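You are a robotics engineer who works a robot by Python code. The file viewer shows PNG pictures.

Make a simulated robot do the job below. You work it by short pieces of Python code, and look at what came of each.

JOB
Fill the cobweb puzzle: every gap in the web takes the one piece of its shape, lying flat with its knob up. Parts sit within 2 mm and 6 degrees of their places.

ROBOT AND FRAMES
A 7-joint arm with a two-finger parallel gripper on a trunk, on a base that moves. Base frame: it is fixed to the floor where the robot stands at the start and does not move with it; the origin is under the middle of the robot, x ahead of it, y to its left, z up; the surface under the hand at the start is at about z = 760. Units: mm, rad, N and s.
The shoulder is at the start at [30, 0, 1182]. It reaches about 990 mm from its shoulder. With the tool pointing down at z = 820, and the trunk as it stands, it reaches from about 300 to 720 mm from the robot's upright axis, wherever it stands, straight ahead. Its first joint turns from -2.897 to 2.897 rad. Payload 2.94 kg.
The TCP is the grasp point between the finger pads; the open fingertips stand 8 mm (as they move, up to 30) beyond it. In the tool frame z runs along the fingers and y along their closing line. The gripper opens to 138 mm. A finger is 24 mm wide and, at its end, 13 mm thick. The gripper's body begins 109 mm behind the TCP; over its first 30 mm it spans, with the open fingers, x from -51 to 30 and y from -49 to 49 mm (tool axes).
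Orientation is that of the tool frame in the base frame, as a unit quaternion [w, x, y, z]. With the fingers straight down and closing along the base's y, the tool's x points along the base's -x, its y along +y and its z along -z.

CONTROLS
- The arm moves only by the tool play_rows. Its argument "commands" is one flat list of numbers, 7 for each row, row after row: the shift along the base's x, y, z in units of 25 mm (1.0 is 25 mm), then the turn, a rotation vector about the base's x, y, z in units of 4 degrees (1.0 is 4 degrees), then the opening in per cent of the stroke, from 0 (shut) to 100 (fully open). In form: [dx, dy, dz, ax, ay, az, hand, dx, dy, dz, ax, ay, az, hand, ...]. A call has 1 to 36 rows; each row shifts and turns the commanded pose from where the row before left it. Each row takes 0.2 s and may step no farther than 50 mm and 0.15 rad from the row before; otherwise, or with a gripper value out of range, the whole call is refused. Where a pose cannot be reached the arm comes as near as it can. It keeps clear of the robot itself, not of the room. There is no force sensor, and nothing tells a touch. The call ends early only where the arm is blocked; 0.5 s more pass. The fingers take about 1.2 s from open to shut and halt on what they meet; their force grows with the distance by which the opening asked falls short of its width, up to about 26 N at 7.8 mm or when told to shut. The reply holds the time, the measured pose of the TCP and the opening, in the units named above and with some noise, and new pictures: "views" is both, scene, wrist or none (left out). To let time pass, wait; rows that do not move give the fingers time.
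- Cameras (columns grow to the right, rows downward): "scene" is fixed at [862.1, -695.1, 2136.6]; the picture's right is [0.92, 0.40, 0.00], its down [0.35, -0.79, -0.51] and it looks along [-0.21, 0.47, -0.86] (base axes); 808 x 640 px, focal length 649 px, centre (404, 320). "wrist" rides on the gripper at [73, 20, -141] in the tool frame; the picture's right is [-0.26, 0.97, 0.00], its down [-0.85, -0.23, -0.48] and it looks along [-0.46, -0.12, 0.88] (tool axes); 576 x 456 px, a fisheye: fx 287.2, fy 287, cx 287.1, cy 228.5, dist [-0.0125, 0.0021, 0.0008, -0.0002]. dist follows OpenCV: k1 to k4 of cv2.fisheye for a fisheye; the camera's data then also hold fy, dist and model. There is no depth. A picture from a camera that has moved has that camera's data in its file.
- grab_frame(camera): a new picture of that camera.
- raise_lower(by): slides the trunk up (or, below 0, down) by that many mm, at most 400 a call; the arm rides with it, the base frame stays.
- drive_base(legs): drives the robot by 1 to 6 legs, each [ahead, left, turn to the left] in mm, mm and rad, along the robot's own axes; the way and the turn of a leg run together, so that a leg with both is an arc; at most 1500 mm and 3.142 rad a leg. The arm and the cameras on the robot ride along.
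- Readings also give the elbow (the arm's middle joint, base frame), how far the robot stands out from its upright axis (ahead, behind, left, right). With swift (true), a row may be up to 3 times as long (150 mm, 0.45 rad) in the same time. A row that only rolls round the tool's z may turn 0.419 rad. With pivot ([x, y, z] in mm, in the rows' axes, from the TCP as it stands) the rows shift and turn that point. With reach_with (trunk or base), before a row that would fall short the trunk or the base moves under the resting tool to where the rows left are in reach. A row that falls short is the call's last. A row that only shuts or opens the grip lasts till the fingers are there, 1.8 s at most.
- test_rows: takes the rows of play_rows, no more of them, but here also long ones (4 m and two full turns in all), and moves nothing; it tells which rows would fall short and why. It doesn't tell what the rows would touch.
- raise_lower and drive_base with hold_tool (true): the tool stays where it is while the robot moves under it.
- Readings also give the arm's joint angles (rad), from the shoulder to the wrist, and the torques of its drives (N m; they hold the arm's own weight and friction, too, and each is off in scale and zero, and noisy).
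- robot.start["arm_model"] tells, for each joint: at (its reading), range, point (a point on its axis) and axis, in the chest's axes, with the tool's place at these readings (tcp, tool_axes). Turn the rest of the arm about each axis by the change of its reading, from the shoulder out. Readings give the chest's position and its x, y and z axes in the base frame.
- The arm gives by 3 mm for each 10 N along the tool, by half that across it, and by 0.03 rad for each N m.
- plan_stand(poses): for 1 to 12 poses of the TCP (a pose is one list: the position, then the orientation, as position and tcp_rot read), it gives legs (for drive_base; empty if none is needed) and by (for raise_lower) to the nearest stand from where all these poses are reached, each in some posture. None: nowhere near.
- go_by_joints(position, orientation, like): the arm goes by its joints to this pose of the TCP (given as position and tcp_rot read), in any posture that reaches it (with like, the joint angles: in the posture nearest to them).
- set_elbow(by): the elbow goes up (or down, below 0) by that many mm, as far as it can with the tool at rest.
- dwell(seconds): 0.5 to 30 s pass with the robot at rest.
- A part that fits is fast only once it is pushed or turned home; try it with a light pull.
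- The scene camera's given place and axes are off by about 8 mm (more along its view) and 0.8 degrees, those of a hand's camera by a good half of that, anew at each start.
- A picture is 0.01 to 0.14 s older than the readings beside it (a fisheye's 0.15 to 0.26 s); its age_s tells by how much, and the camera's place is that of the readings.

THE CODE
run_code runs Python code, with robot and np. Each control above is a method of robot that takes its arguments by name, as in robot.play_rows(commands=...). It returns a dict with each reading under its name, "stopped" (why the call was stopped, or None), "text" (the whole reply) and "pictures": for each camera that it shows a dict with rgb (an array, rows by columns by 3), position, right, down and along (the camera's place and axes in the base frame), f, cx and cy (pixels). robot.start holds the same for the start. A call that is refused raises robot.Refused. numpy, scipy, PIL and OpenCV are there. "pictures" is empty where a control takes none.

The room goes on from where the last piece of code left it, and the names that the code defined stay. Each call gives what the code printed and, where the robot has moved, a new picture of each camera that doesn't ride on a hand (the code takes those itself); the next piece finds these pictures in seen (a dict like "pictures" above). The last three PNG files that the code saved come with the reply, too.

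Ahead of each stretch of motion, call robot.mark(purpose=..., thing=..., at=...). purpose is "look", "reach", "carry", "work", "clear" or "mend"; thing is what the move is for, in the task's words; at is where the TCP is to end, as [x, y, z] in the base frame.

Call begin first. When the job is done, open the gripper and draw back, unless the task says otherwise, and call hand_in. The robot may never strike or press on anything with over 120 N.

Request:
begin()

```text
The code runs in /workdir/runs/start0.
clock: 0.0
position: [220.6, 278.0, 1081.9]
tcp_rot: [-0.001, -0.001, 1.0, 0.0]
opening: 138.0
joint angles: [-0.916, 0.012, 0.052, 2.22, 0.0, 0.909, 0.967]
joint torques: [-0.32, -6.65, 0.04, -8.89, 0.12, 0.07, -0.02]
elbow: [53.1, 31.6, 1543.2]
trunk travel left (down, up): [-402.0, 51.0]
robot x, y, heading: [-0.7, -3.7, 0.002]
stands out: [283.0, 283.0, 370.0, 283.0]
chest position: [0.1, -0.3, 1182.3]
chest axes: [[1.0, 0.0, 0.0], [0.0, 1.0, 0.0], [0.0, 0.0, 1.0]]
at 0 s; pictures: scene
```

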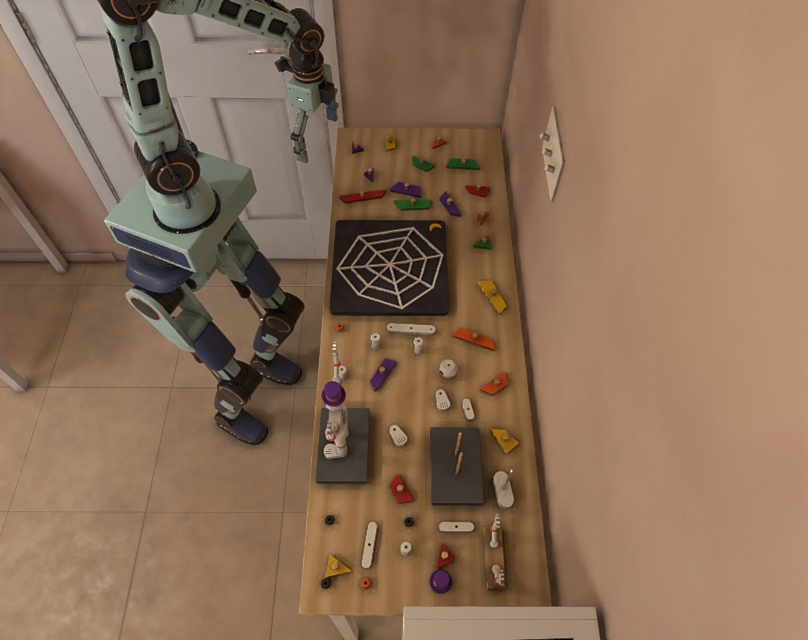

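```python
import numpy as np, cv2
from PIL import Image
s=robot.start
print(s.keys())
for k,v in s.items():
    if k!='pictures': print(k,v)
p=s['pictures']['scene']
print({k:v for k,v in p.items() if k!='rgb'})
im=p['rgb']
Image.fromarray(im[115:345,315:535]).resize((1100,1150),Image.LANCZOS).save('a.png')
Image.fromarray(im[300:625,290:560]).resize((1080,1300),Image.LANCZOS).save('b.png')
w=robot.grab_frame(camera='wrist')
print(w['text'])
pw=w['pictures']['wrist']
print({k:v for k,v in pw.items() if k!='rgb'})
Image.fromarray(pw['rgb']).resize((1152,912),Image.LANCZOS).save('c.png')
```

```text
dict_keys(['stopped', 'text', 'clock', 'position', 'tcp_rot', 'opening', 'joint angles', 'joint torques', 'elbow', 'trunk travel left (down, up)', 'robot x, y, heading', 'stands out', 'chest position', 'chest axes', 'pictures', 'arm_model'])
stopped None
text clock: 0.0
position: [220.6, 278.0, 1081.9]
tcp_rot: [-0.001, -0.001, 1.0, 0.0]
opening: 138.0
joint angles: [-0.916, 0.012, 0.052, 2.22, 0.0, 0.909, 0.967]
joint torques: [-0.32, -6.65, 0.04, -8.89, 0.12, 0.07, -0.02]
elbow: [53.1, 31.6, 1543.2]
trunk travel left (down, up): [-402.0, 51.0]
robot x, y, heading: [-0.7, -3.7, 0.002]
stands out: [283.0, 283.0, 370.0, 283.0]
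chest position: [0.1, -0.3, 1182.3]
chest axes: [[1.0, 0.0, 0.0], [0.0, 1.0, 0.0], [0.0, 0.0, 1.0]]
clock 0.0
position [220.6, 278.0, 1081.9]
tcp_rot [-0.001, -0.001, 1.0, 0.0]
opening 138.0
joint angles [-0.916, 0.012, 0.052, 2.22, 0.0, 0.909, 0.967]
joint torques [-0.32, -6.65, 0.04, -8.89, 0.12, 0.07, -0.02]
elbow [53.1, 31.6, 1543.2]
trunk travel left (down, up) [-402.0, 51.0]
robot x, y, heading [-0.7, -3.7, 0.002]
stands out [283.0, 283.0, 370.0, 283.0]
chest position [0.1, -0.3, 1182.3]
chest axes [[1.0, 0.0, 0.0], [0.0, 1.0, 0.0], [0.0, 0.0, 1.0]]
arm_model {'at': [-0.91577, 0.01204, 0.05253, 2.21954, -0.00017, 0.90862, 0.96779], 'range': [[-2.86234, 2.86234], [-1.46608, 2.05949], [-2.56563, 2.56563], [0.03491, 2.56563], [-2.86234, 2.86234], [-2.00713, 2.00713], [-3.00197, 3.00197]], 'point': [[30.0, 0.0, -140.0], [30.0, 0.0, 0.0], [30.8, 1.0, 108.0], [52.0, 31.6, 359.6], [114.0, 121.8, 317.8], [220.4, 276.7, 171.8], [220.4, 276.8, 101.8]], 'axis': [[0.0, 0.0, -1.0], [-0.7931, 0.6091, 0.0], [0.0073, 0.0095, 0.9999], [-0.8239, 0.5667, 0.0006], [0.4471, 0.6507, -0.6137], [-0.824, 0.5666, 0.0005], [0.0004, 0.0015, -1.0]], 'slides': [False, False, False, False, False, False, False], 'tcp': [220.5, 277.1, -100.2], 'tool_axes': [[-1.0, -0.0007, -0.0004], [-0.0007, 1.0, 0.0015], [0.0004, 0.0015, -1.0]]}
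{'position': array([ 862.1, -695.1, 2136.6]), 'right': array([0.9151, 0.4032, 0.    ]), 'down': array([ 0.3459, -0.7852, -0.5136]), 'along': array([-0.207 ,  0.47  , -0.8581]), 'f': 648.6, 'cx': 404.0, 'cy': 320.0, 'age_s': 0.101}
taken
{'position': array([ 147.9,  297.2, 1223.1]), 'right': array([0.2617, 0.9652, 0.0019]), 'down': array([ 0.8488, -0.2311,  0.4756]), 'along': array([ 0.4595, -0.1228, -0.8797]), 'f': 287.2, 'cx': 287.1, 'cy': 228.5, 'fy': 287.0, 'dist': array([-0.0125,  0.0021,  0.0008, -0.0002]), 'model': 'fisheye', 'age_s': 0.23}
at 0 s; pictures: a.png, b.png, c.png
```

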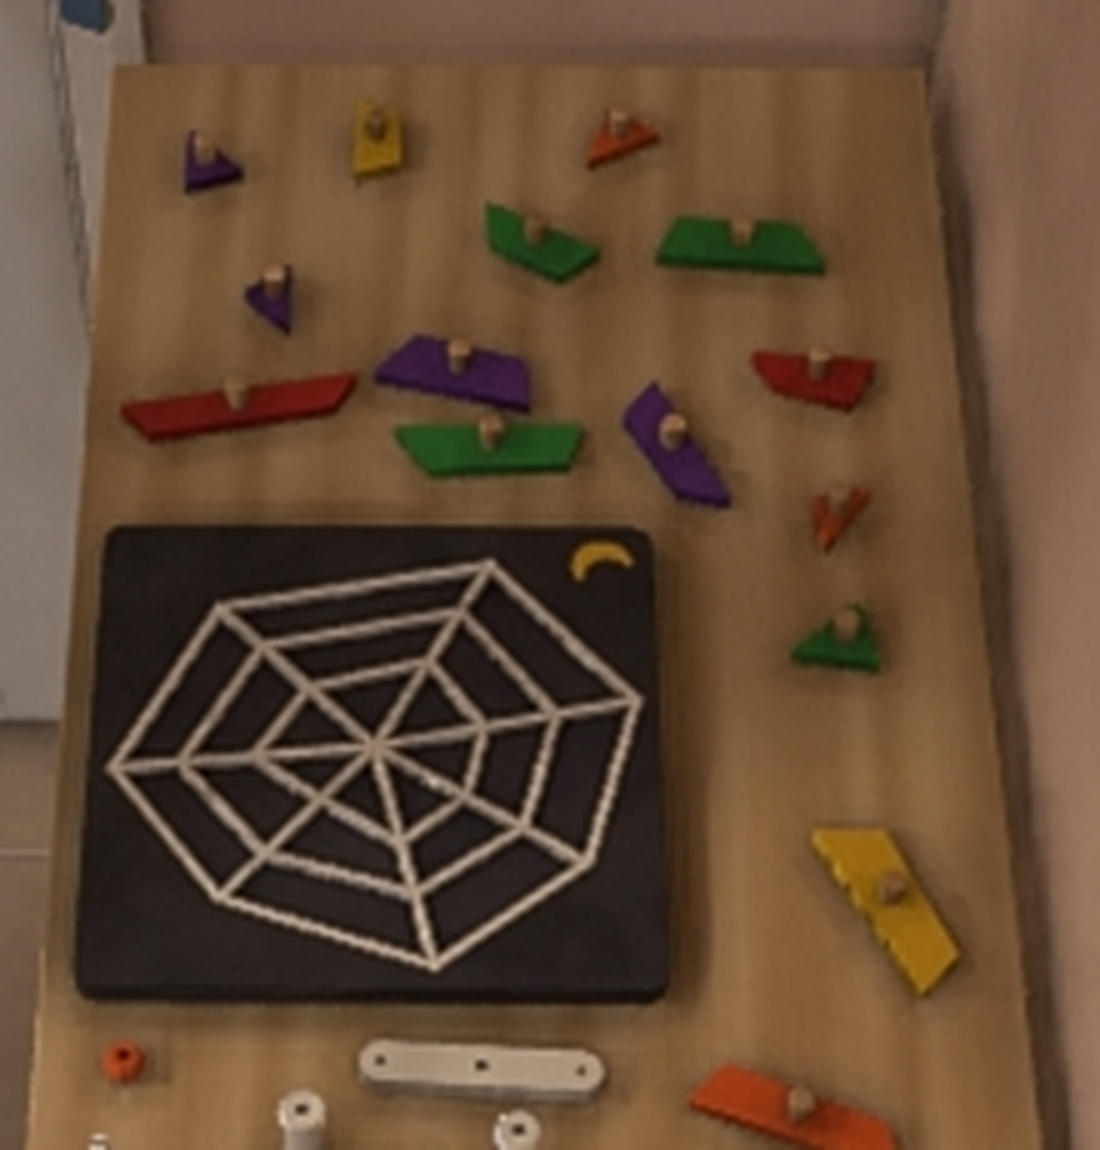

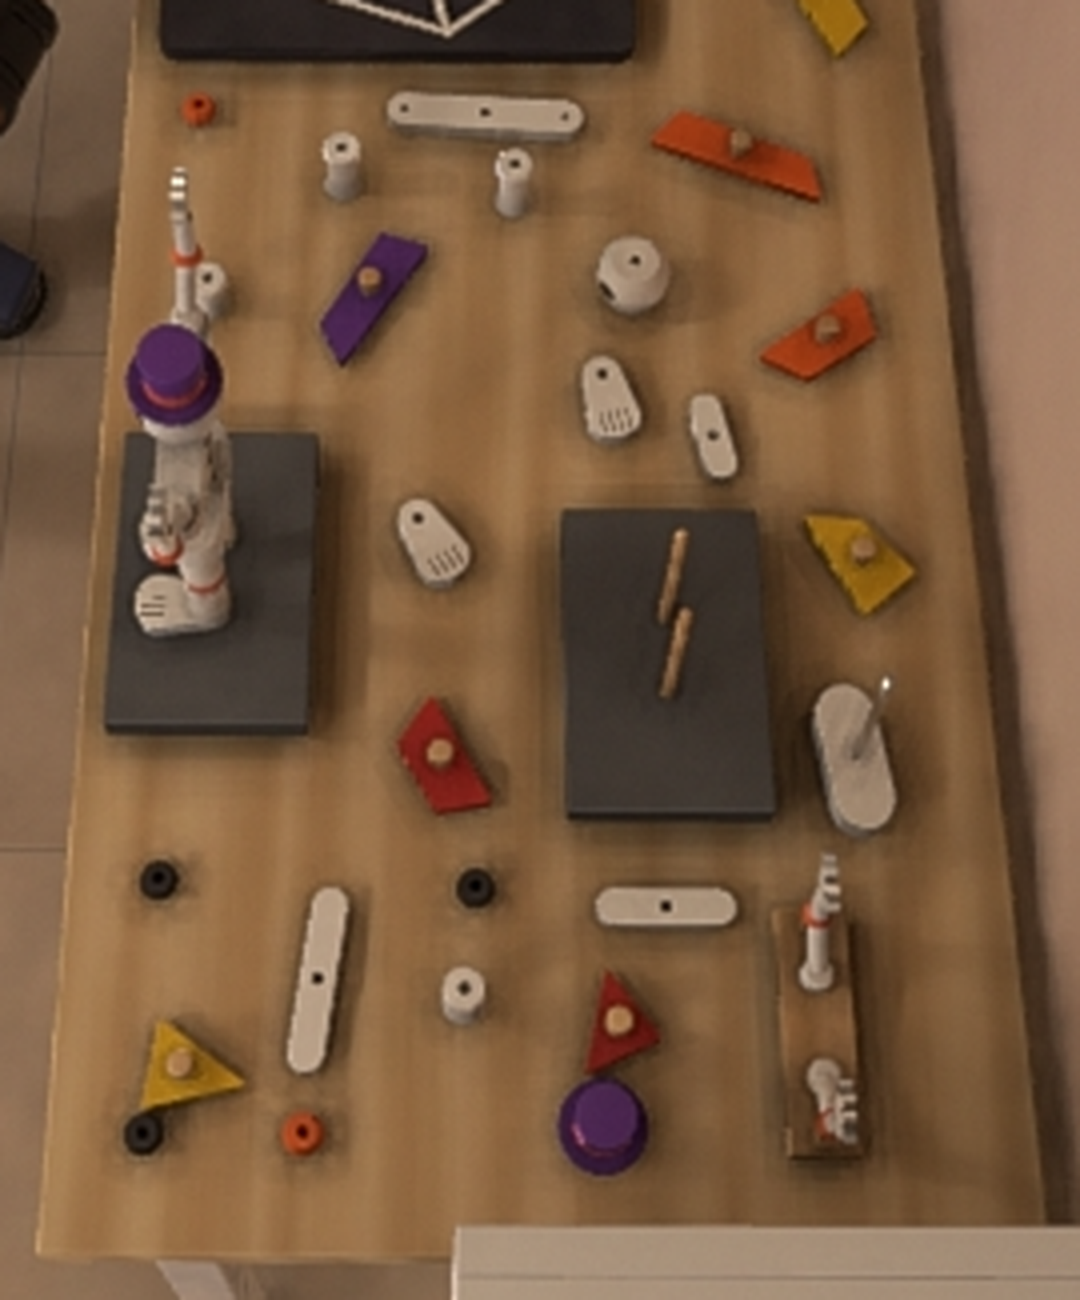

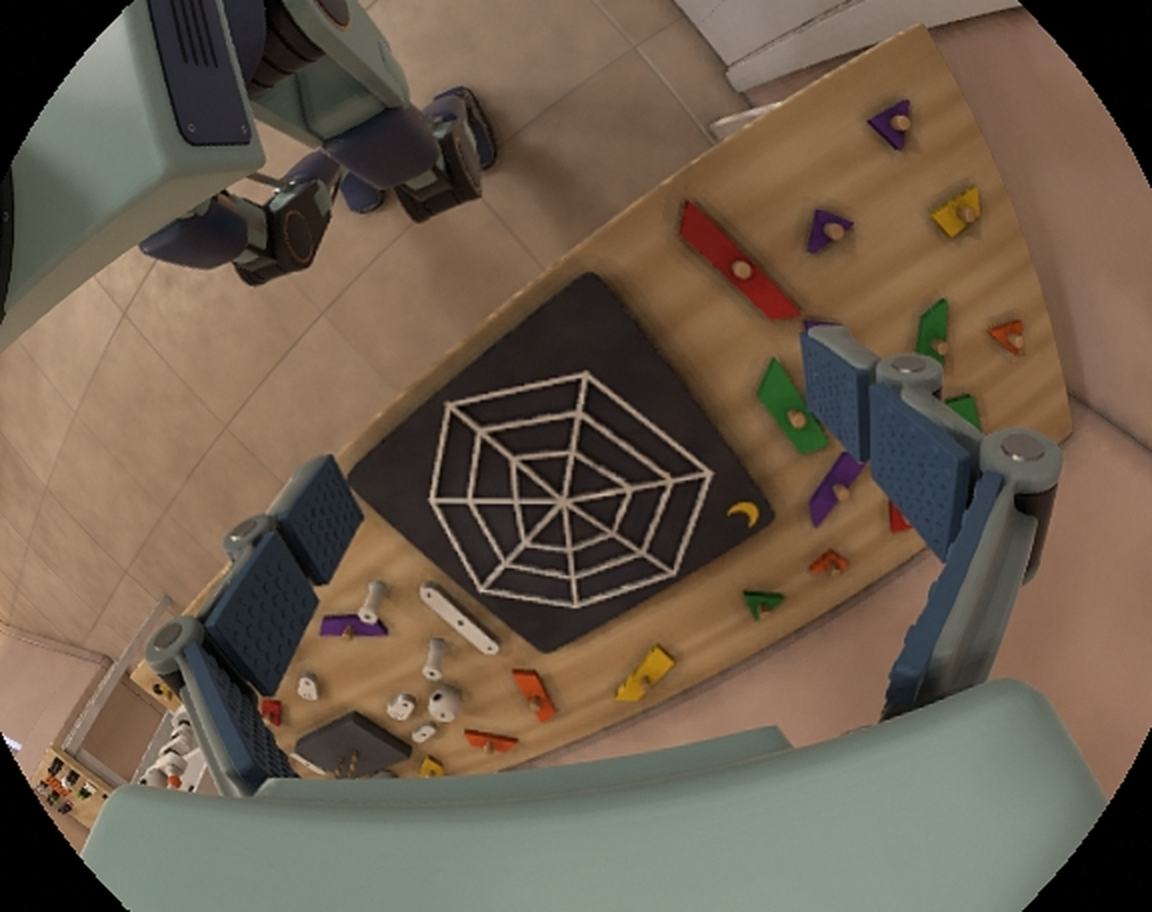

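```python
import time,pickle
from scipy.spatial.transform import Rotation as Rot
def avg(cam,n):
    acc=None;ps=[]
    for i in range(n):
        p=robot.grab_frame(camera=cam)['pictures'][cam]; ps.append(p)
        acc=p['rgb'].astype(np.float32) if acc is None else acc+p['rgb']
    q=dict(ps[-1]); q['rgb']=acc/n
    for k in ['position','right','down','along']:
        q[k]=np.mean([x[k] for x in ps],0)
    q['sd']=[np.std([x[k] for x in ps],0) for k in ['position','right','along']]
    return q
t=time.time()
S0=avg('scene',12); W0=avg('wrist',12)
print(time.time()-t, S0['sd'],W0['sd'])
def camR(p):
    R=np.array([p['right'],p['down'],p['along']],float)
    u,_,vt=np.linalg.svd(R); return u@vt
def proj(p,X):
    X=np.asarray(X,float); c=(X-p['position'])@camR(p).T
    if p.get('model')=='fisheye':
        r=np.hypot(c[...,0],c[...,1]); th=np.arctan2(r,c[...,2]); k=p['dist']
        td=th*(1+k[0]*th**2+k[1]*th**4+k[2]*th**6+k[3]*th**8)
        s=td/np.maximum(r,1e-9)
        return np.stack([p['cx']+p['f']*s*c[...,0],p['cy']+p['fy']*s*c[...,1]],-1)
    return np.stack([p['cx']+p['f']*c[...,0]/c[...,2],p['cy']+p['f']*c[...,1]/c[...,2]],-1)
def ray(p,uv):
    uv=np.asarray(uv,float)
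    if p.get('model')=='fisheye':
        x=(uv[...,0]-p['cx'])/p['f']; y=(uv[...,1]-p['cy'])/p['fy']; td=np.hypot(x,y); th=td.copy(); k=p['dist']
        for i in range(10): th=td/(1+k[0]*th**2+k[1]*th**4+k[2]*th**6+k[3]*th**8)
        s=np.sin(th)/np.maximum(td,1e-9); c=np.stack([x*s,y*s,np.cos(th)],-1)
    else:
        c=np.stack([(uv[...,0]-p['cx'])/p['f'],(uv[...,1]-p['cy'])/p['f'],np.ones(uv.shape[:-1])],-1)
    d=c@camR(p); return d/np.linalg.norm(d,axis=-1,keepdims=True)
def hit(p,uv,z):
    d=ray(p,uv); t=(z-p['position'][2])/d[...,2]; return p['position']+d*t[...,None]
def ortho(p,x0,x1,y0,y1,z,s=1.0,grid=50):
    # picture: x to the right, y up
    xs=np.arange(x0,x1,1/s); ys=np.arange(y1,y0,-1/s)
    X,Y=np.meshgrid(xs,ys); uv=proj(p,np.stack([X,Y,np.full_like(X,z)],-1)).astype(np.float32)
    o=cv2.remap(np.asarray(p['rgb'],np.float32),uv[...,0],uv[...,1],cv2.INTER_CUBIC)
    o=np.clip(o,0,255).astype(np.uint8)
    if grid:
        for x in range(int(np.ceil(x0/grid)*grid),int(x1),grid):
            u=int((x-x0)*s); cv2.line(o,(u,0),(u,8),(0,255,255),1); cv2.putText(o,str(x),(u-12,20),0,0.35,(0,255,255),1)
            for y in range(int(np.ceil(y0/grid)*grid),int(y1),grid): cv2.circle(o,(u,int((y1-y)*s)),1,(0,255,255),-1)
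        for y in range(int(np.ceil(y0/grid)*grid),int(y1),grid):
            v=int((y1-y)*s); cv2.line(o,(0,v),(8,v),(0,255,255),1); cv2.putText(o,str(y),(10,v+4),0,0.35,(0,255,255),1)
    return o
def save(im,n): Image.fromarray(np.clip(im,0,255).astype(np.uint8)).save(n)
save(ortho(S0,0,1200,-750,800,760,0.9,100),'a.png')
save(ortho(W0,0,800,-100,800,760,1.3,100),'b.png')
save(ortho(S0,0,800,-100,800,760,1.3,100),'c.png')
```

```text
13.352537870407104 [array([2.27373675e-13, 2.27373675e-13, 4.54747351e-13]), array([1.11022302e-16, 0.00000000e+00, 0.00000000e+00]), array([0.00000000e+00, 1.66533454e-16, 2.22044605e-16])] [array([2.84217094e-14, 5.68434189e-14, 2.27373675e-13]), array([5.55111512e-17, 1.11022302e-16, 2.16840434e-19]), array([1.66533454e-16, 0.00000000e+00, 2.22044605e-16])]
at 0 s; pictures: a.png, b.png, c.png
```

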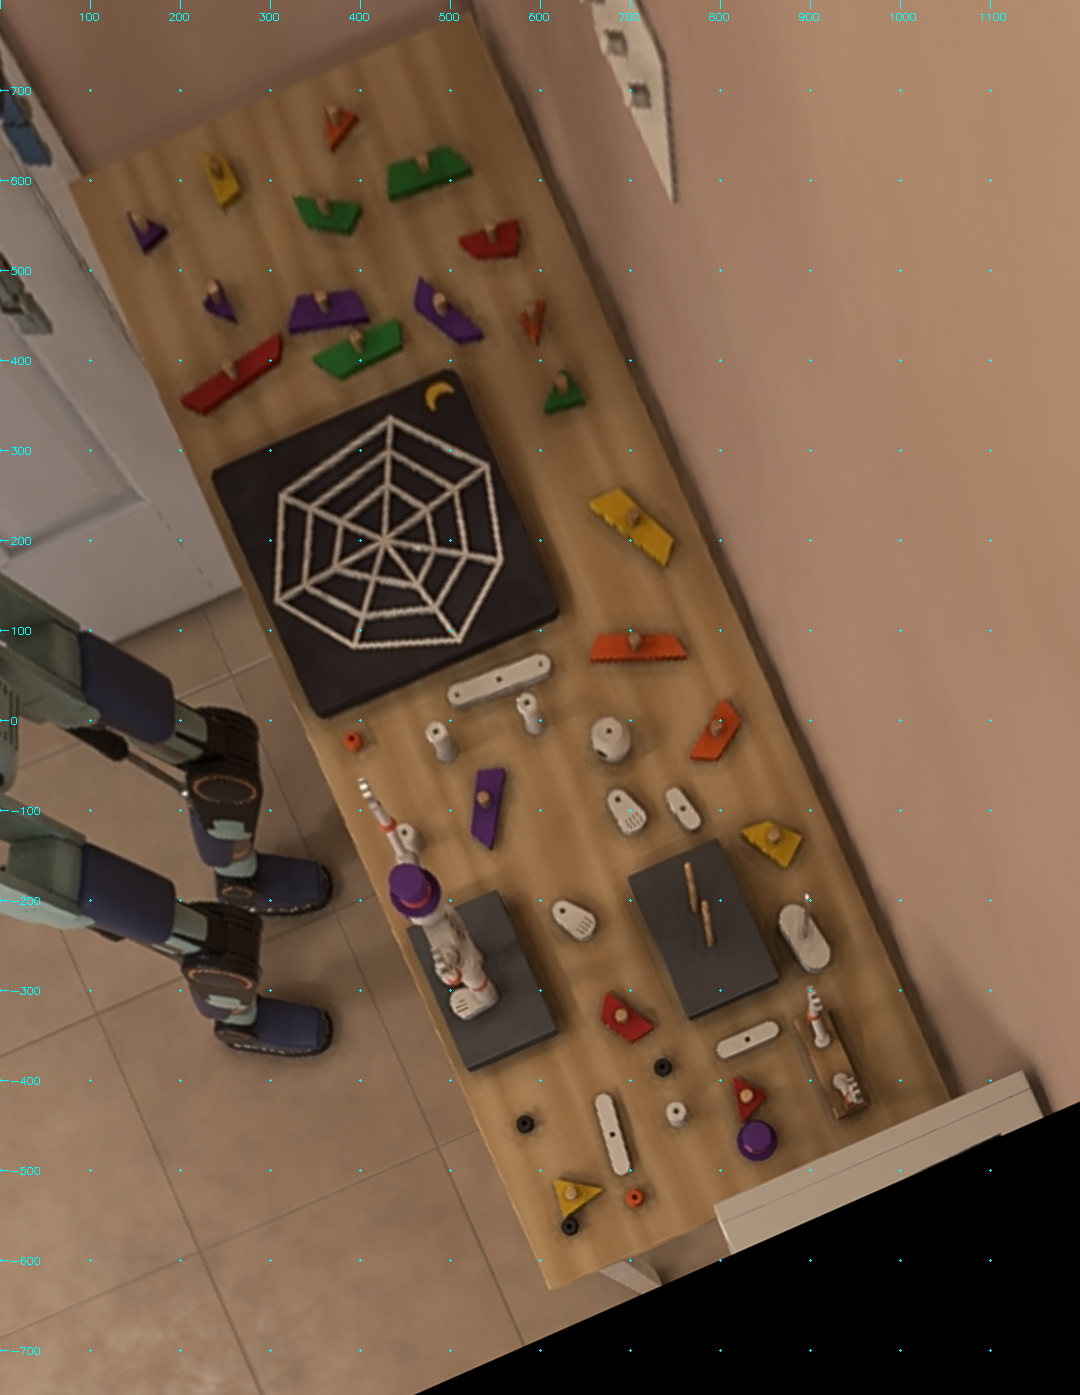

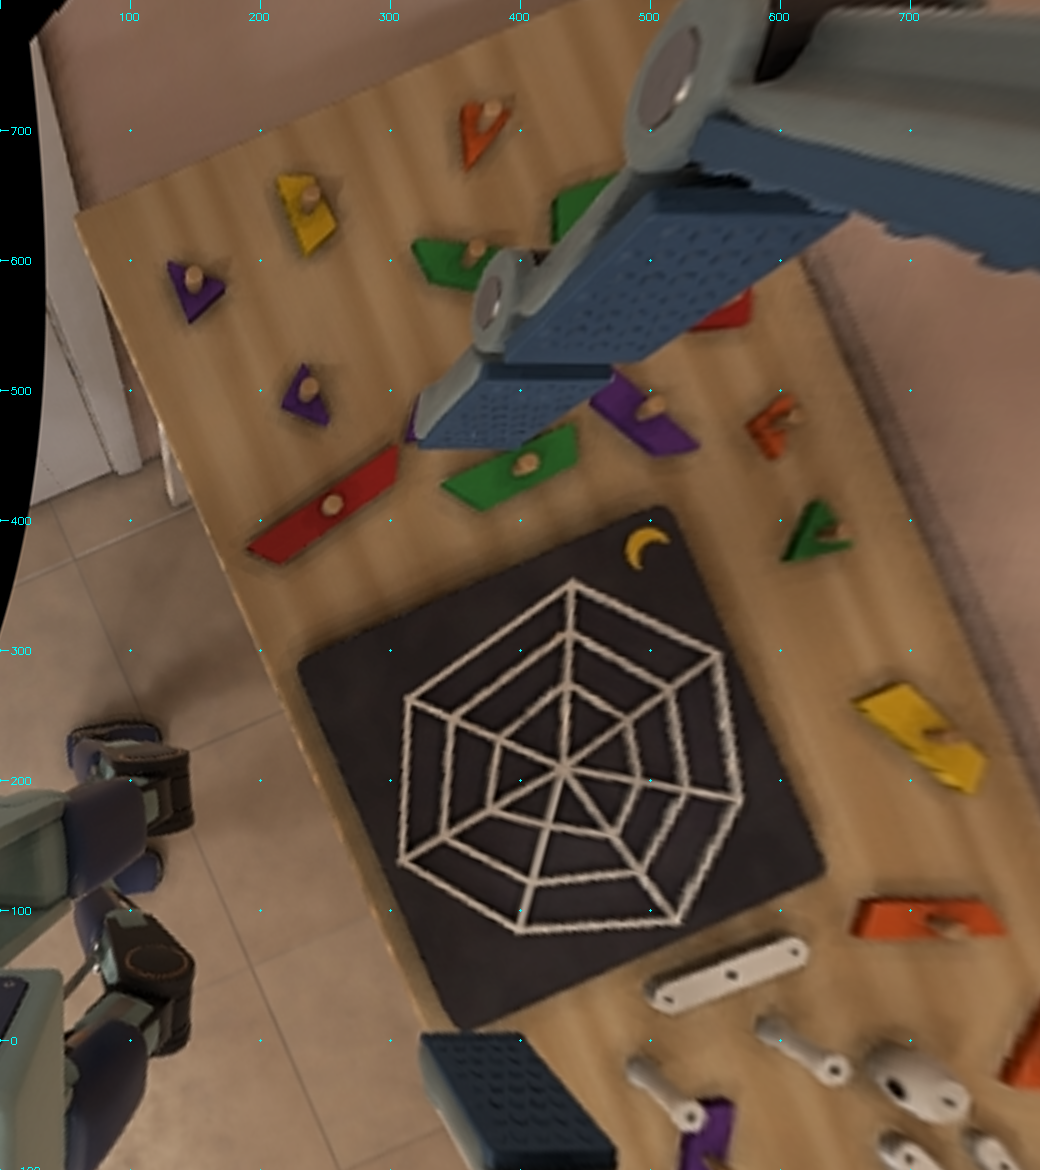

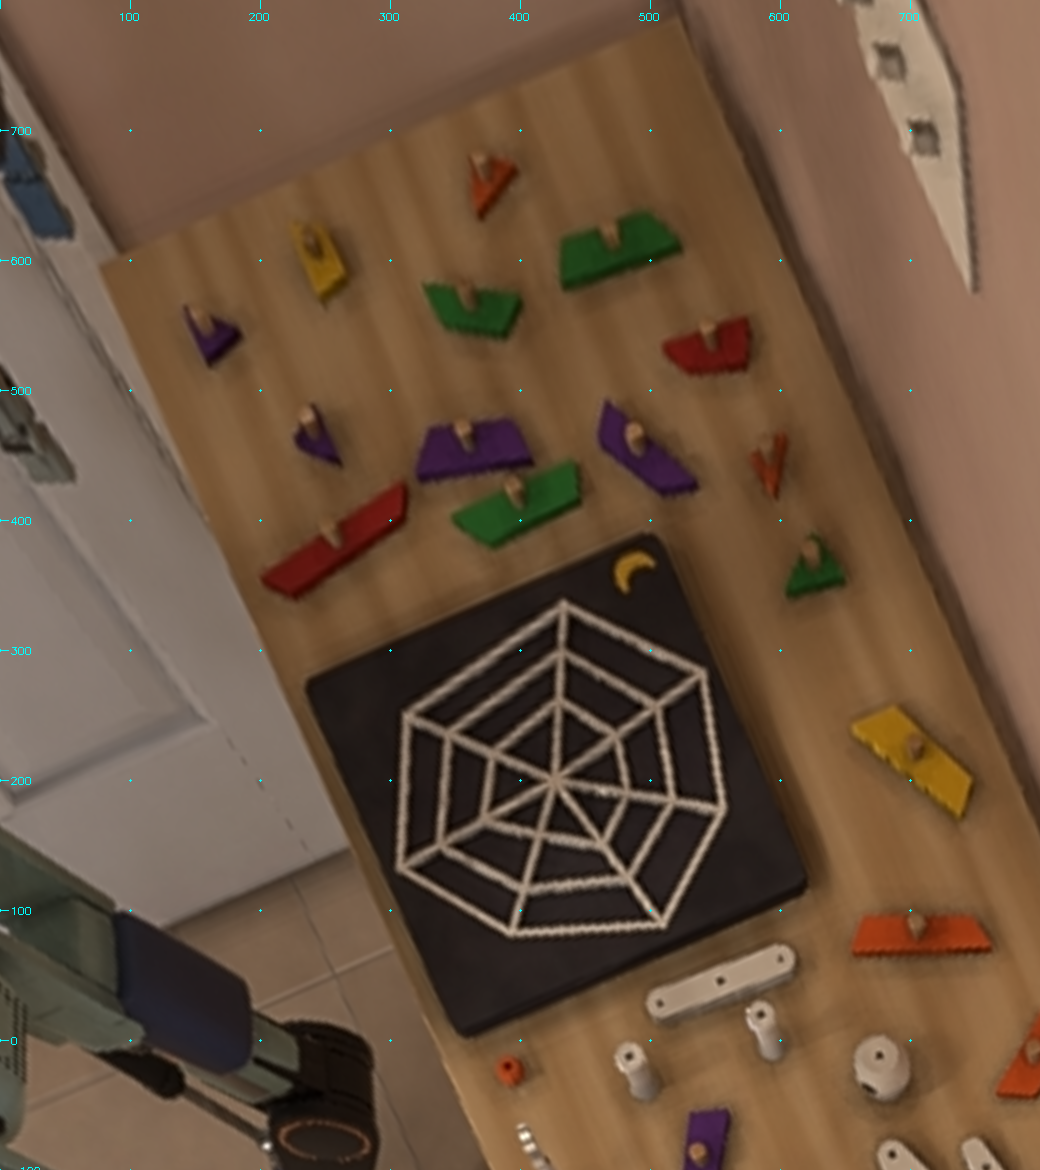

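```python
def crop(p,u0,u1,v0,v1,k,gain=1.0):
    im=np.asarray(p['rgb'],np.float32)[v0:v1,u0:u1]*gain
    return np.clip(cv2.resize(im,None,fx=k,fy=k,interpolation=cv2.INTER_CUBIC),0,255).astype(np.uint8)
save(crop(W0,200,370,175,315,7,1.3),'a.png')
save(crop(W0,330,530,35,320,4,1.3),'b.png')
save(crop(W0,0,200,270,456,6,1.3),'c.png')
for q in [[600,0,800],[700,0,800],[725,0,800],[740,0,800],[760,0,800]]:
    print(q,robot.plan_stand(poses=[q+[0,0,1,0]])['text'])
```

```text
[600, 0, 800] legs: []
by: -100.0
[700, 0, 800] legs: [[150.0, 0.0, 0.0]]
by: 0.0
[725, 0, 800] legs: [[150.0, 0.0, 0.0]]
by: 0.0
[740, 0, 800] legs: [[150.0, 0.0, 0.0]]
by: 0.0
[760, 0, 800] legs: [[150.0, 0.0, 0.0]]
by: -100.0
at 0 s; pictures: scene, a.png, b.png, c.png
```

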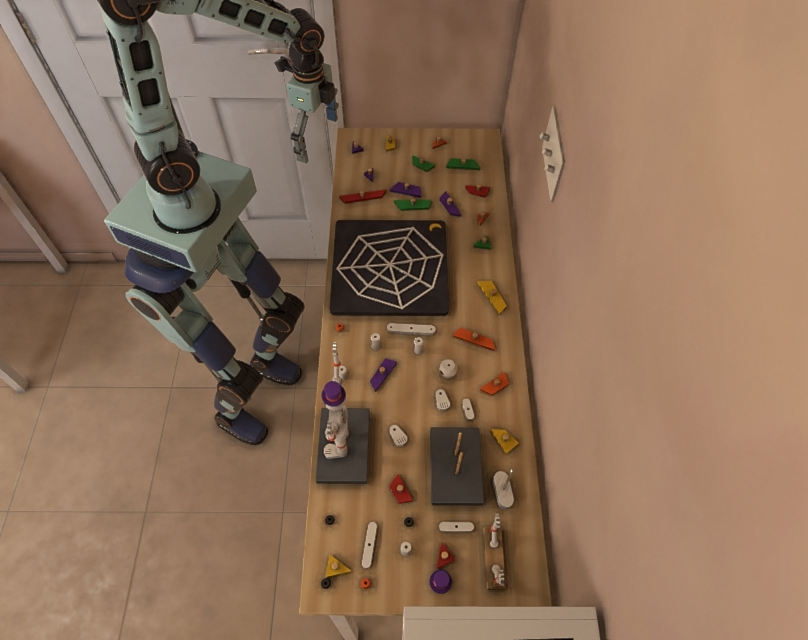

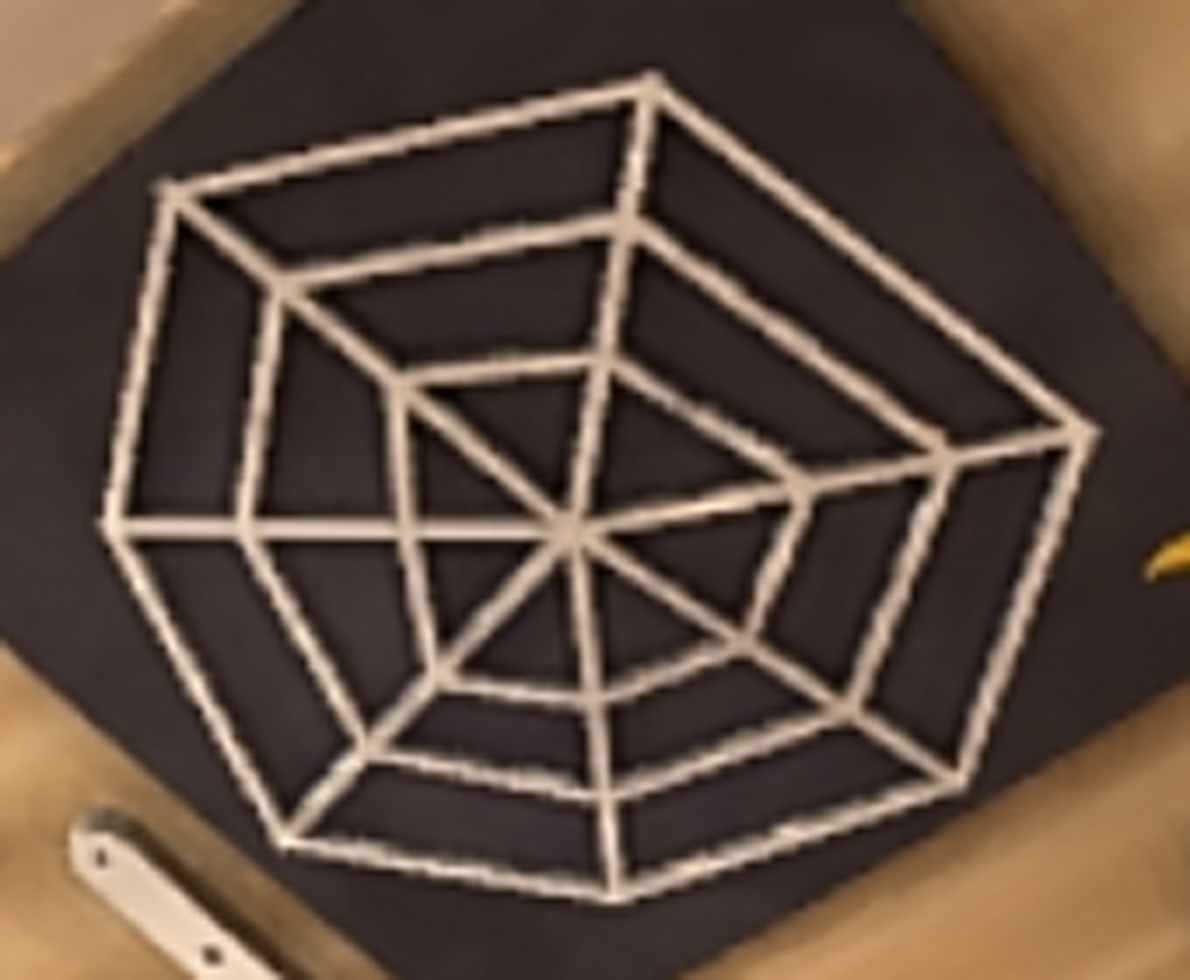

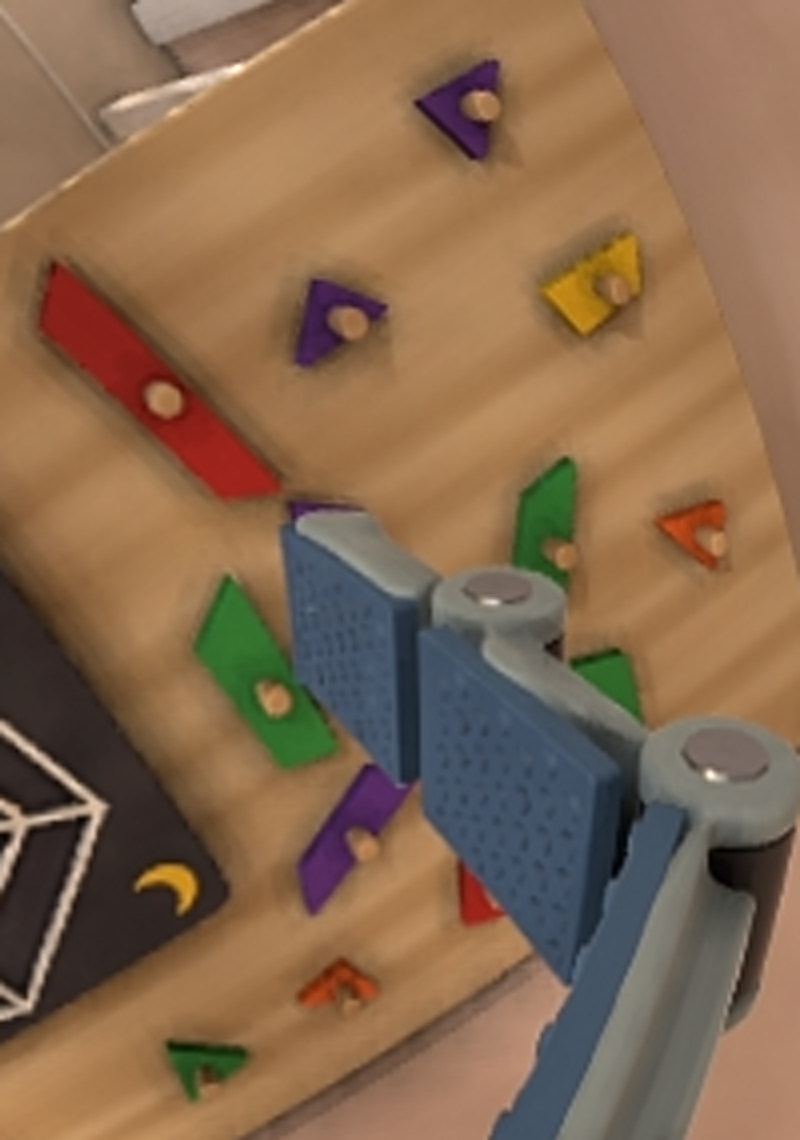

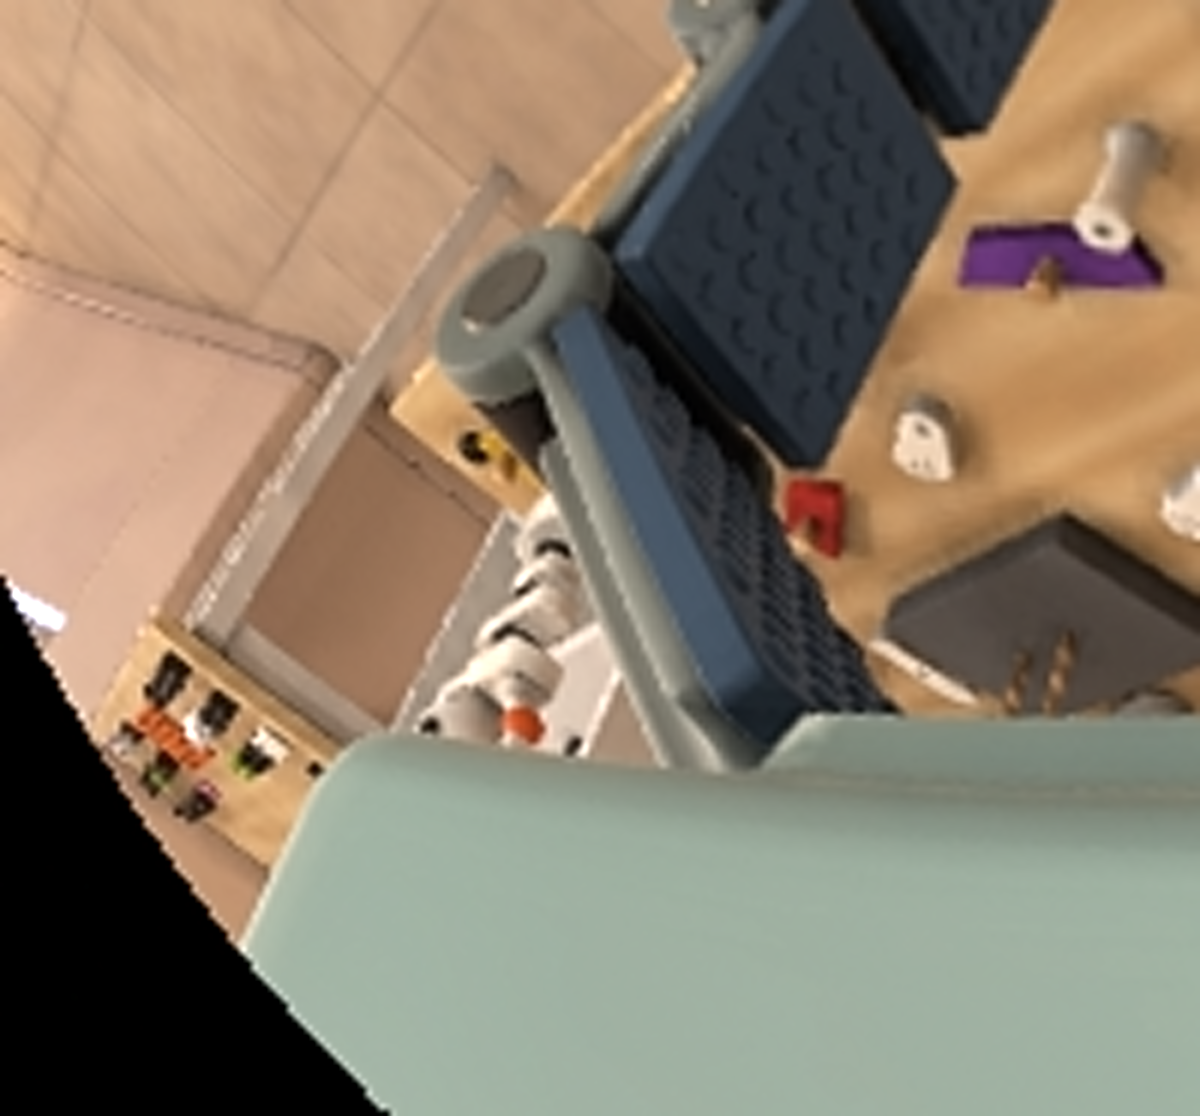

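```python
from scipy.optimize import least_squares
from scipy import ndimage as ndi
pix=[(564,768),(568,686),(570,635),(573,583),(498,739),(454,719),(410,700),(492,810),(446,836),(403,860),(548,825),(533,881),(520,930),(615,834),(642,873),(679,921),(640,781),(686,790),(740,799),(628,720),(671,688),(719,654)]
VW=np.array([[u/1.3,800-v/1.3] for u,v in pix])
pix=[(556,780),(559,702),(562,653),(564,603),(493,752),(449,733),(408,715),(486,820),(442,845),(402,866),(541,835),(525,889),(512,933),(602,845),(630,880),(664,925),(628,795),(672,802),(723,808),(617,734),(657,705),(704,671)]
VS=np.array([[u/1.3,800-v/1.3] for u,v in pix])
def nid(s,r): return 0 if r==0 else 1+3*(s%7)+(r-1)
SEG=[(nid(s,r),nid(s,r+1)) for s in range(7) for r in range(3)]+[(nid(s,r),nid(s+1,r)) for s in range(7) for r in (1,2,3)]
def P3(xy,z): 
    xy=np.asarray(xy,float); return np.concatenate([xy,np.broadcast_to(z,xy.shape[:-1])[...,None]],-1)
def samp(im,uv):
    return ndi.map_coordinates(im,[uv[...,1],uv[...,0]],order=1,mode='nearest')
def ridges(p,V,z,hw=8):
    g=np.asarray(p['rgb'],np.float32).mean(2); out=[]
    o=np.linspace(-hw,hw,65)
    for k,(a,b) in enumerate(SEG):
        d=V[b]-V[a]; L=np.linalg.norm(d); d/=L; n=np.array([-d[1],d[0]])
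        m0=16 if a==0 else 10
        for t in np.arange(m0,L-9,2.5):
            c=V[a]+d*t; pr=samp(g,proj(p,P3(c+o[:,None]*n,z)))
            w=np.clip(pr-(0.7*np.percentile(pr,15)+0.3*pr.max()),0,None)
            out.append((k,*proj(p,P3(c+n*(w@o)/w.sum(),z))))
    return np.array(out)
def fitV(p,V,z):
    for it in range(3):
        r=ridges(p,V,z); k=r[:,0].astype(int); X=hit(p,r[:,1:],z)[:,:2]; A=np.array(SEG)[k]
        def f(x):
            W=x.reshape(-1,2); d=W[A[:,1]]-W[A[:,0]]; d/=np.linalg.norm(d,axis=1)[:,None]; e=X-W[A[:,0]]
            return e[:,0]*d[:,1]-e[:,1]*d[:,0]
        s=least_squares(f,V.ravel(),loss='soft_l1',f_scale=0.5); V=s.x.reshape(-1,2)
    print(np.std(s.fun)); return V
VW=fitV(W0,VW,760.); VS=fitV(S0,VS,760.)
uvW=proj(W0,P3(VW,760.)); uvS=proj(S0,P3(VS,760.))
# knob tops and table corner from enlarged pictures
def fromcrop(u,v,u0,v0,k): return [u0+(u+0.5)/k-0.5,v0+(v+0.5)/k-0.5]
kw=[fromcrop(u,v,330,35,4) for u,v in [(482,106),(616,291),(349,323),(163,400),(275,699),(565,556),(713,542),(365,846)]]
ks=[fromcrop(u,v,315,115,5) for u,v in [(205,143),(376,119),(274,275),(236,385),(490,425),(535,224),(618,117),(673,426)]]
def adj(p,dx):
    q=dict(p); R=Rot.from_rotvec(dx[3:6]).as_matrix(); q['position']=p['position']+dx[:3]
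    for k in ['right','down','along']: q[k]=R@p[k]
    return q
def f(x):
    a=adj(S0,x[:6]); b=adj(W0,x[6:12]); zw,zk=x[12:14]
    r1=(hit(a,uvS,zw)-hit(b,uvW,zw))[:,:2].ravel()/0.6
    r2=(hit(a,np.array(ks),zk)-hit(b,np.array(kw),zk))[:,:2].ravel()/1.2
    return np.r_[r1,r2,x[:3]/6,x[3:6]/0.009,x[6:9]/3,x[9:12]/0.005]
s=least_squares(f,np.r_[np.zeros(12),775,790]); print(s.x.round(4)); print(s.fun.round(1))
print(np.sqrt(np.diag(np.linalg.inv(s.jac.T@s.jac))).round(4))
Sc=adj(S0,s.x[:6]); Wc=adj(W0,s.x[6:12]); ZW=s.x[12]
V=hit(Wc,uvW,ZW)[:,:2]; print(V.round(1))
print(np.linalg.norm(V-V[0],axis=1)[1:].reshape(7,3).round(1))
print(hit(Wc,np.array(kw),s.x[13]).round(1))
```

```text
0.31700765509088535
0.29467003674192144
[-5.987800e+00 -2.933000e-01  2.971900e+00  1.550000e-02 -9.000000e-04
  1.200000e-03  1.496900e+00  7.330000e-02 -7.429000e-01  5.300000e-03
 -1.800000e-03  3.900000e-03  7.812042e+02  7.889741e+02]
[ 0.1  0.8 -0.2 -0.6 -0.5 -0.1 -0.3  0.  -1.3 -0.2  0.2 -0.3 -0.5 -0.4
  1.4  0.2  0.2 -0.1  0.5  0.5 -0.8 -2.2 -0.6 -0.8  0.4  0.8 -0.5  0.9
  0.   0.8 -0.3  1.2 -0.2 -1.4  0.6  0.4  0.6  0.5  0.6 -0.6 -0.3  0.8
  0.9 -0.8  0.4  0.9 -0.7  0.5  0.1  1.  -0.3  0.5  0.2  0.5 -0.7 -2.3
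 -0.2  0.3  1.4 -0.5 -1.  -0.   0.5  1.7 -0.1  0.1  0.5  0.  -0.2  1.1
 -0.4  0.8]
[4.9714e+00 5.3270e+00 5.0099e+00 2.4000e-03 2.4000e-03 3.6000e-03
 2.8800e+00 2.9195e+00 2.8842e+00 2.1000e-03 2.7000e-03 3.8000e-03
 4.0302e+00 4.1353e+00]
[[421.8 217. ]
 [424.8 280.3]
 [426.4 317.4]
 [428.2 352.8]
 [374.7 237.7]
 [340.  253.2]
 [308.5 267.3]
 [366.8 185.5]
 [333.9 166.4]
 [303.8 149. ]
 [410.7 175.4]
 [398.8 133. ]
 [389.3  98.4]
 [458.9 166.8]
 [478.2 141.1]
 [504.8 105.5]
 [478.2 207.6]
 [512.5 201.5]
 [550.7 194.1]
 [468.8 251.7]
 [500.  274.9]
 [534.4 300.6]]
[[ 63.4 100.5 136. ]
 [ 51.5  89.4 124. ]
 [ 63.4 101.5 136.3]
 [ 43.1  87.1 123. ]
 [ 62.5  94.6 139. ]
 [ 57.2  92.  130.8]
 [ 58.4  97.3 140.2]]
[[150.3 570.9 789. ]
 [235.  631.  789. ]
 [233.5 491.3 789. ]
 [250.7 407.1 789. ]
 [391.1 438.1 789. ]
 [354.5 593.6 789. ]
 [364.4 691.6 789. ]
 [482.3 480.2 789. ]]
at 0 s; pictures: none, as the robot has not moved
```

```python
CELLS={}
for s_ in range(7):
    CELLS[(s_,0)]=[0,nid(s_,1),nid(s_+1,1)]
    for r in (1,2): CELLS[(s_,r)]=[nid(s_,r),nid(s_,r+1),nid(s_+1,r+1),nid(s_+1,r)]
def inset(P,d):
    n=len(P); N=[];C=[]
    for i in range(n):
        e=P[(i+1)%n]-P[i]; e=e/np.linalg.norm(e); m=np.array([-e[1],e[0]]); N.append(m); C.append(m@P[i]+(d[i] if np.ndim(d) else d))
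    return np.array([np.linalg.solve([N[i-1],N[i]],[C[i-1],C[i]]) for i in range(n)])
def centroid(P):
    Q=np.roll(P,-1,0); c=P[:,0]*Q[:,1]-Q[:,0]*P[:,1]; return ((P+Q)*c[:,None]).sum(0)/(3*c.sum())
def area(P):
    Q=np.roll(P,-1,0); return 0.5*(P[:,0]*Q[:,1]-Q[:,0]*P[:,1]).sum()
def R2(a): return np.array([[np.cos(a),-np.sin(a)],[np.sin(a),np.cos(a)]])
for c,ix in CELLS.items():
    P=inset(V[ix],3.5); print(c,centroid(P).round(1),np.linalg.norm(np.roll(P,-1,0)-P,axis=1).round(1),round(area(P)))
guess={'purT1':(160,540),'yel1':(245,600),'orT1':(378,657),'grn1':(363,562),'grn2':(475,608),'purT2':(243,463),'pur1':(365,455),'red1':(258,385),'grn3':(398,413),'pur2':(495,455),'red2':(547,532),'orT2':(592,445),'grnT':(627,362),'yel2':(703,216),'or1':(708,82),'pur3':(541,-95),'or2':(795,-12),'yel3':(858,-137),'red3':(694,-331),'redT':(830,-421),'yelT':(637,-527)}
PC={k:hit(Sc,proj(S0,np.array([*v,760.])),768.)[:2] for k,v in guess.items()}
tiles=[]
for k,c in PC.items():
    o=ortho(Sc,c[0]-70,c[0]+70,c[1]-70,c[1]+70,768,1.5,0)[:208,:208].copy(); cv2.putText(o,k,(3,14),0,0.5,(255,255,255),1); tiles.append(o)
    print(k,c.round(0), (c@np.array([[0.918,-0.396],[0.396,0.918]])).round(0))
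tiles+= [np.zeros_like(tiles[0])]*3
save(np.vstack([np.hstack(tiles[i*6:i*6+6]) for i in range(4)])*1.3,'a.png')
save(ortho(Sc,0,1200,-750,800,760,0.9,100),'b.png')
```

```text
(0, 0) [406.9 244.5] [50.2 52.1 40.8] 956
(0, 1) [389.8 271.9] [28.2 94.3 29.8 62. ] 1865
(0, 2) [374.6 297.4] [ 26.6 133.8  26.4 103.9] 2592
(1, 0) [387.6 213.8] [40.  41.  49.2] 791
(1, 1) [353.  211.9] [30.3 75.4 29.8 48.5] 1638
(1, 2) [321.1 210.1] [ 27.  106.9  26.6  82.7] 2248
(2, 0) [400.3 192.1] [46.1 32.7 31.3] 512
(2, 1) [378.7 163.1] [30.3 62.3 36.  40. ] 1512
(2, 2) [357.3 135.5] [26.9 88.8 28.5 68.2] 1993
(3, 0) [429.8 186.3] [32.  36.4 46.4] 581
(3, 1) [433.9 153. ] [35.7 68.5 24.5 44.5] 1508
(3, 2) [443.6 118.8] [ 28.6 104.3  36.   75.5] 2580
(4, 0) [453.7 196.8] [48.  34.7 43.9] 732
(4, 1) [483.  179.4] [24.7 59.1 27.2 40.3] 1198
(4, 2) [512.  159.6] [36.6 89.5 31.6 64.6] 2440
(5, 0) [456.9 225.5] [43.8 34.6 44.7] 704
(5, 1) [490.8 234.4] [27.5 63.8 30.9 40.5] 1395
(5, 2) [525.2 243.2] [31.4 96.9 35.  69.9] 2523
(6, 0) [438.8 249.9] [46.  41.3 49.9] 890
(6, 1) [456.1 281.6] [31.1 73.9 29.3 48. ] 1661
(6, 2) [474.1 311.2] [ 34.9 107.4  28.   80.5] 2674
purT1 [147. 573.] [361. 468.]
yel1 [232. 634.] [464. 490.]
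orT1 [366. 693.] [610. 491.]
grn1 [351. 596.] [558. 408.]
grn2 [464. 643.] [681. 406.]
purT2 [231. 494.] [408. 362.]
pur1 [354. 486.] [518. 306.]
red1 [247. 414.] [391. 283.]
grn3 [388. 443.] [531. 253.]
pur2 [485. 486.] [638. 254.]
red2 [537. 565.] [717. 306.]
orT2 [583. 476.] [724. 206.]
grnT [619. 391.] [723. 114.]
yel2 [696. 243.] [735. -53.]
or1 [701. 107.] [ 686. -180.]
pur3 [535. -73.] [ 462. -278.]
or2 [789.  12.] [ 729. -302.]
yel3 [ 853. -114.] [ 737. -443.]
red3 [ 689. -310.] [ 509. -557.]
redT [ 825. -400.] [ 599. -694.]
yelT [ 632. -507.] [ 380. -716.]
at 0 s; pictures: a.png, b.png
```

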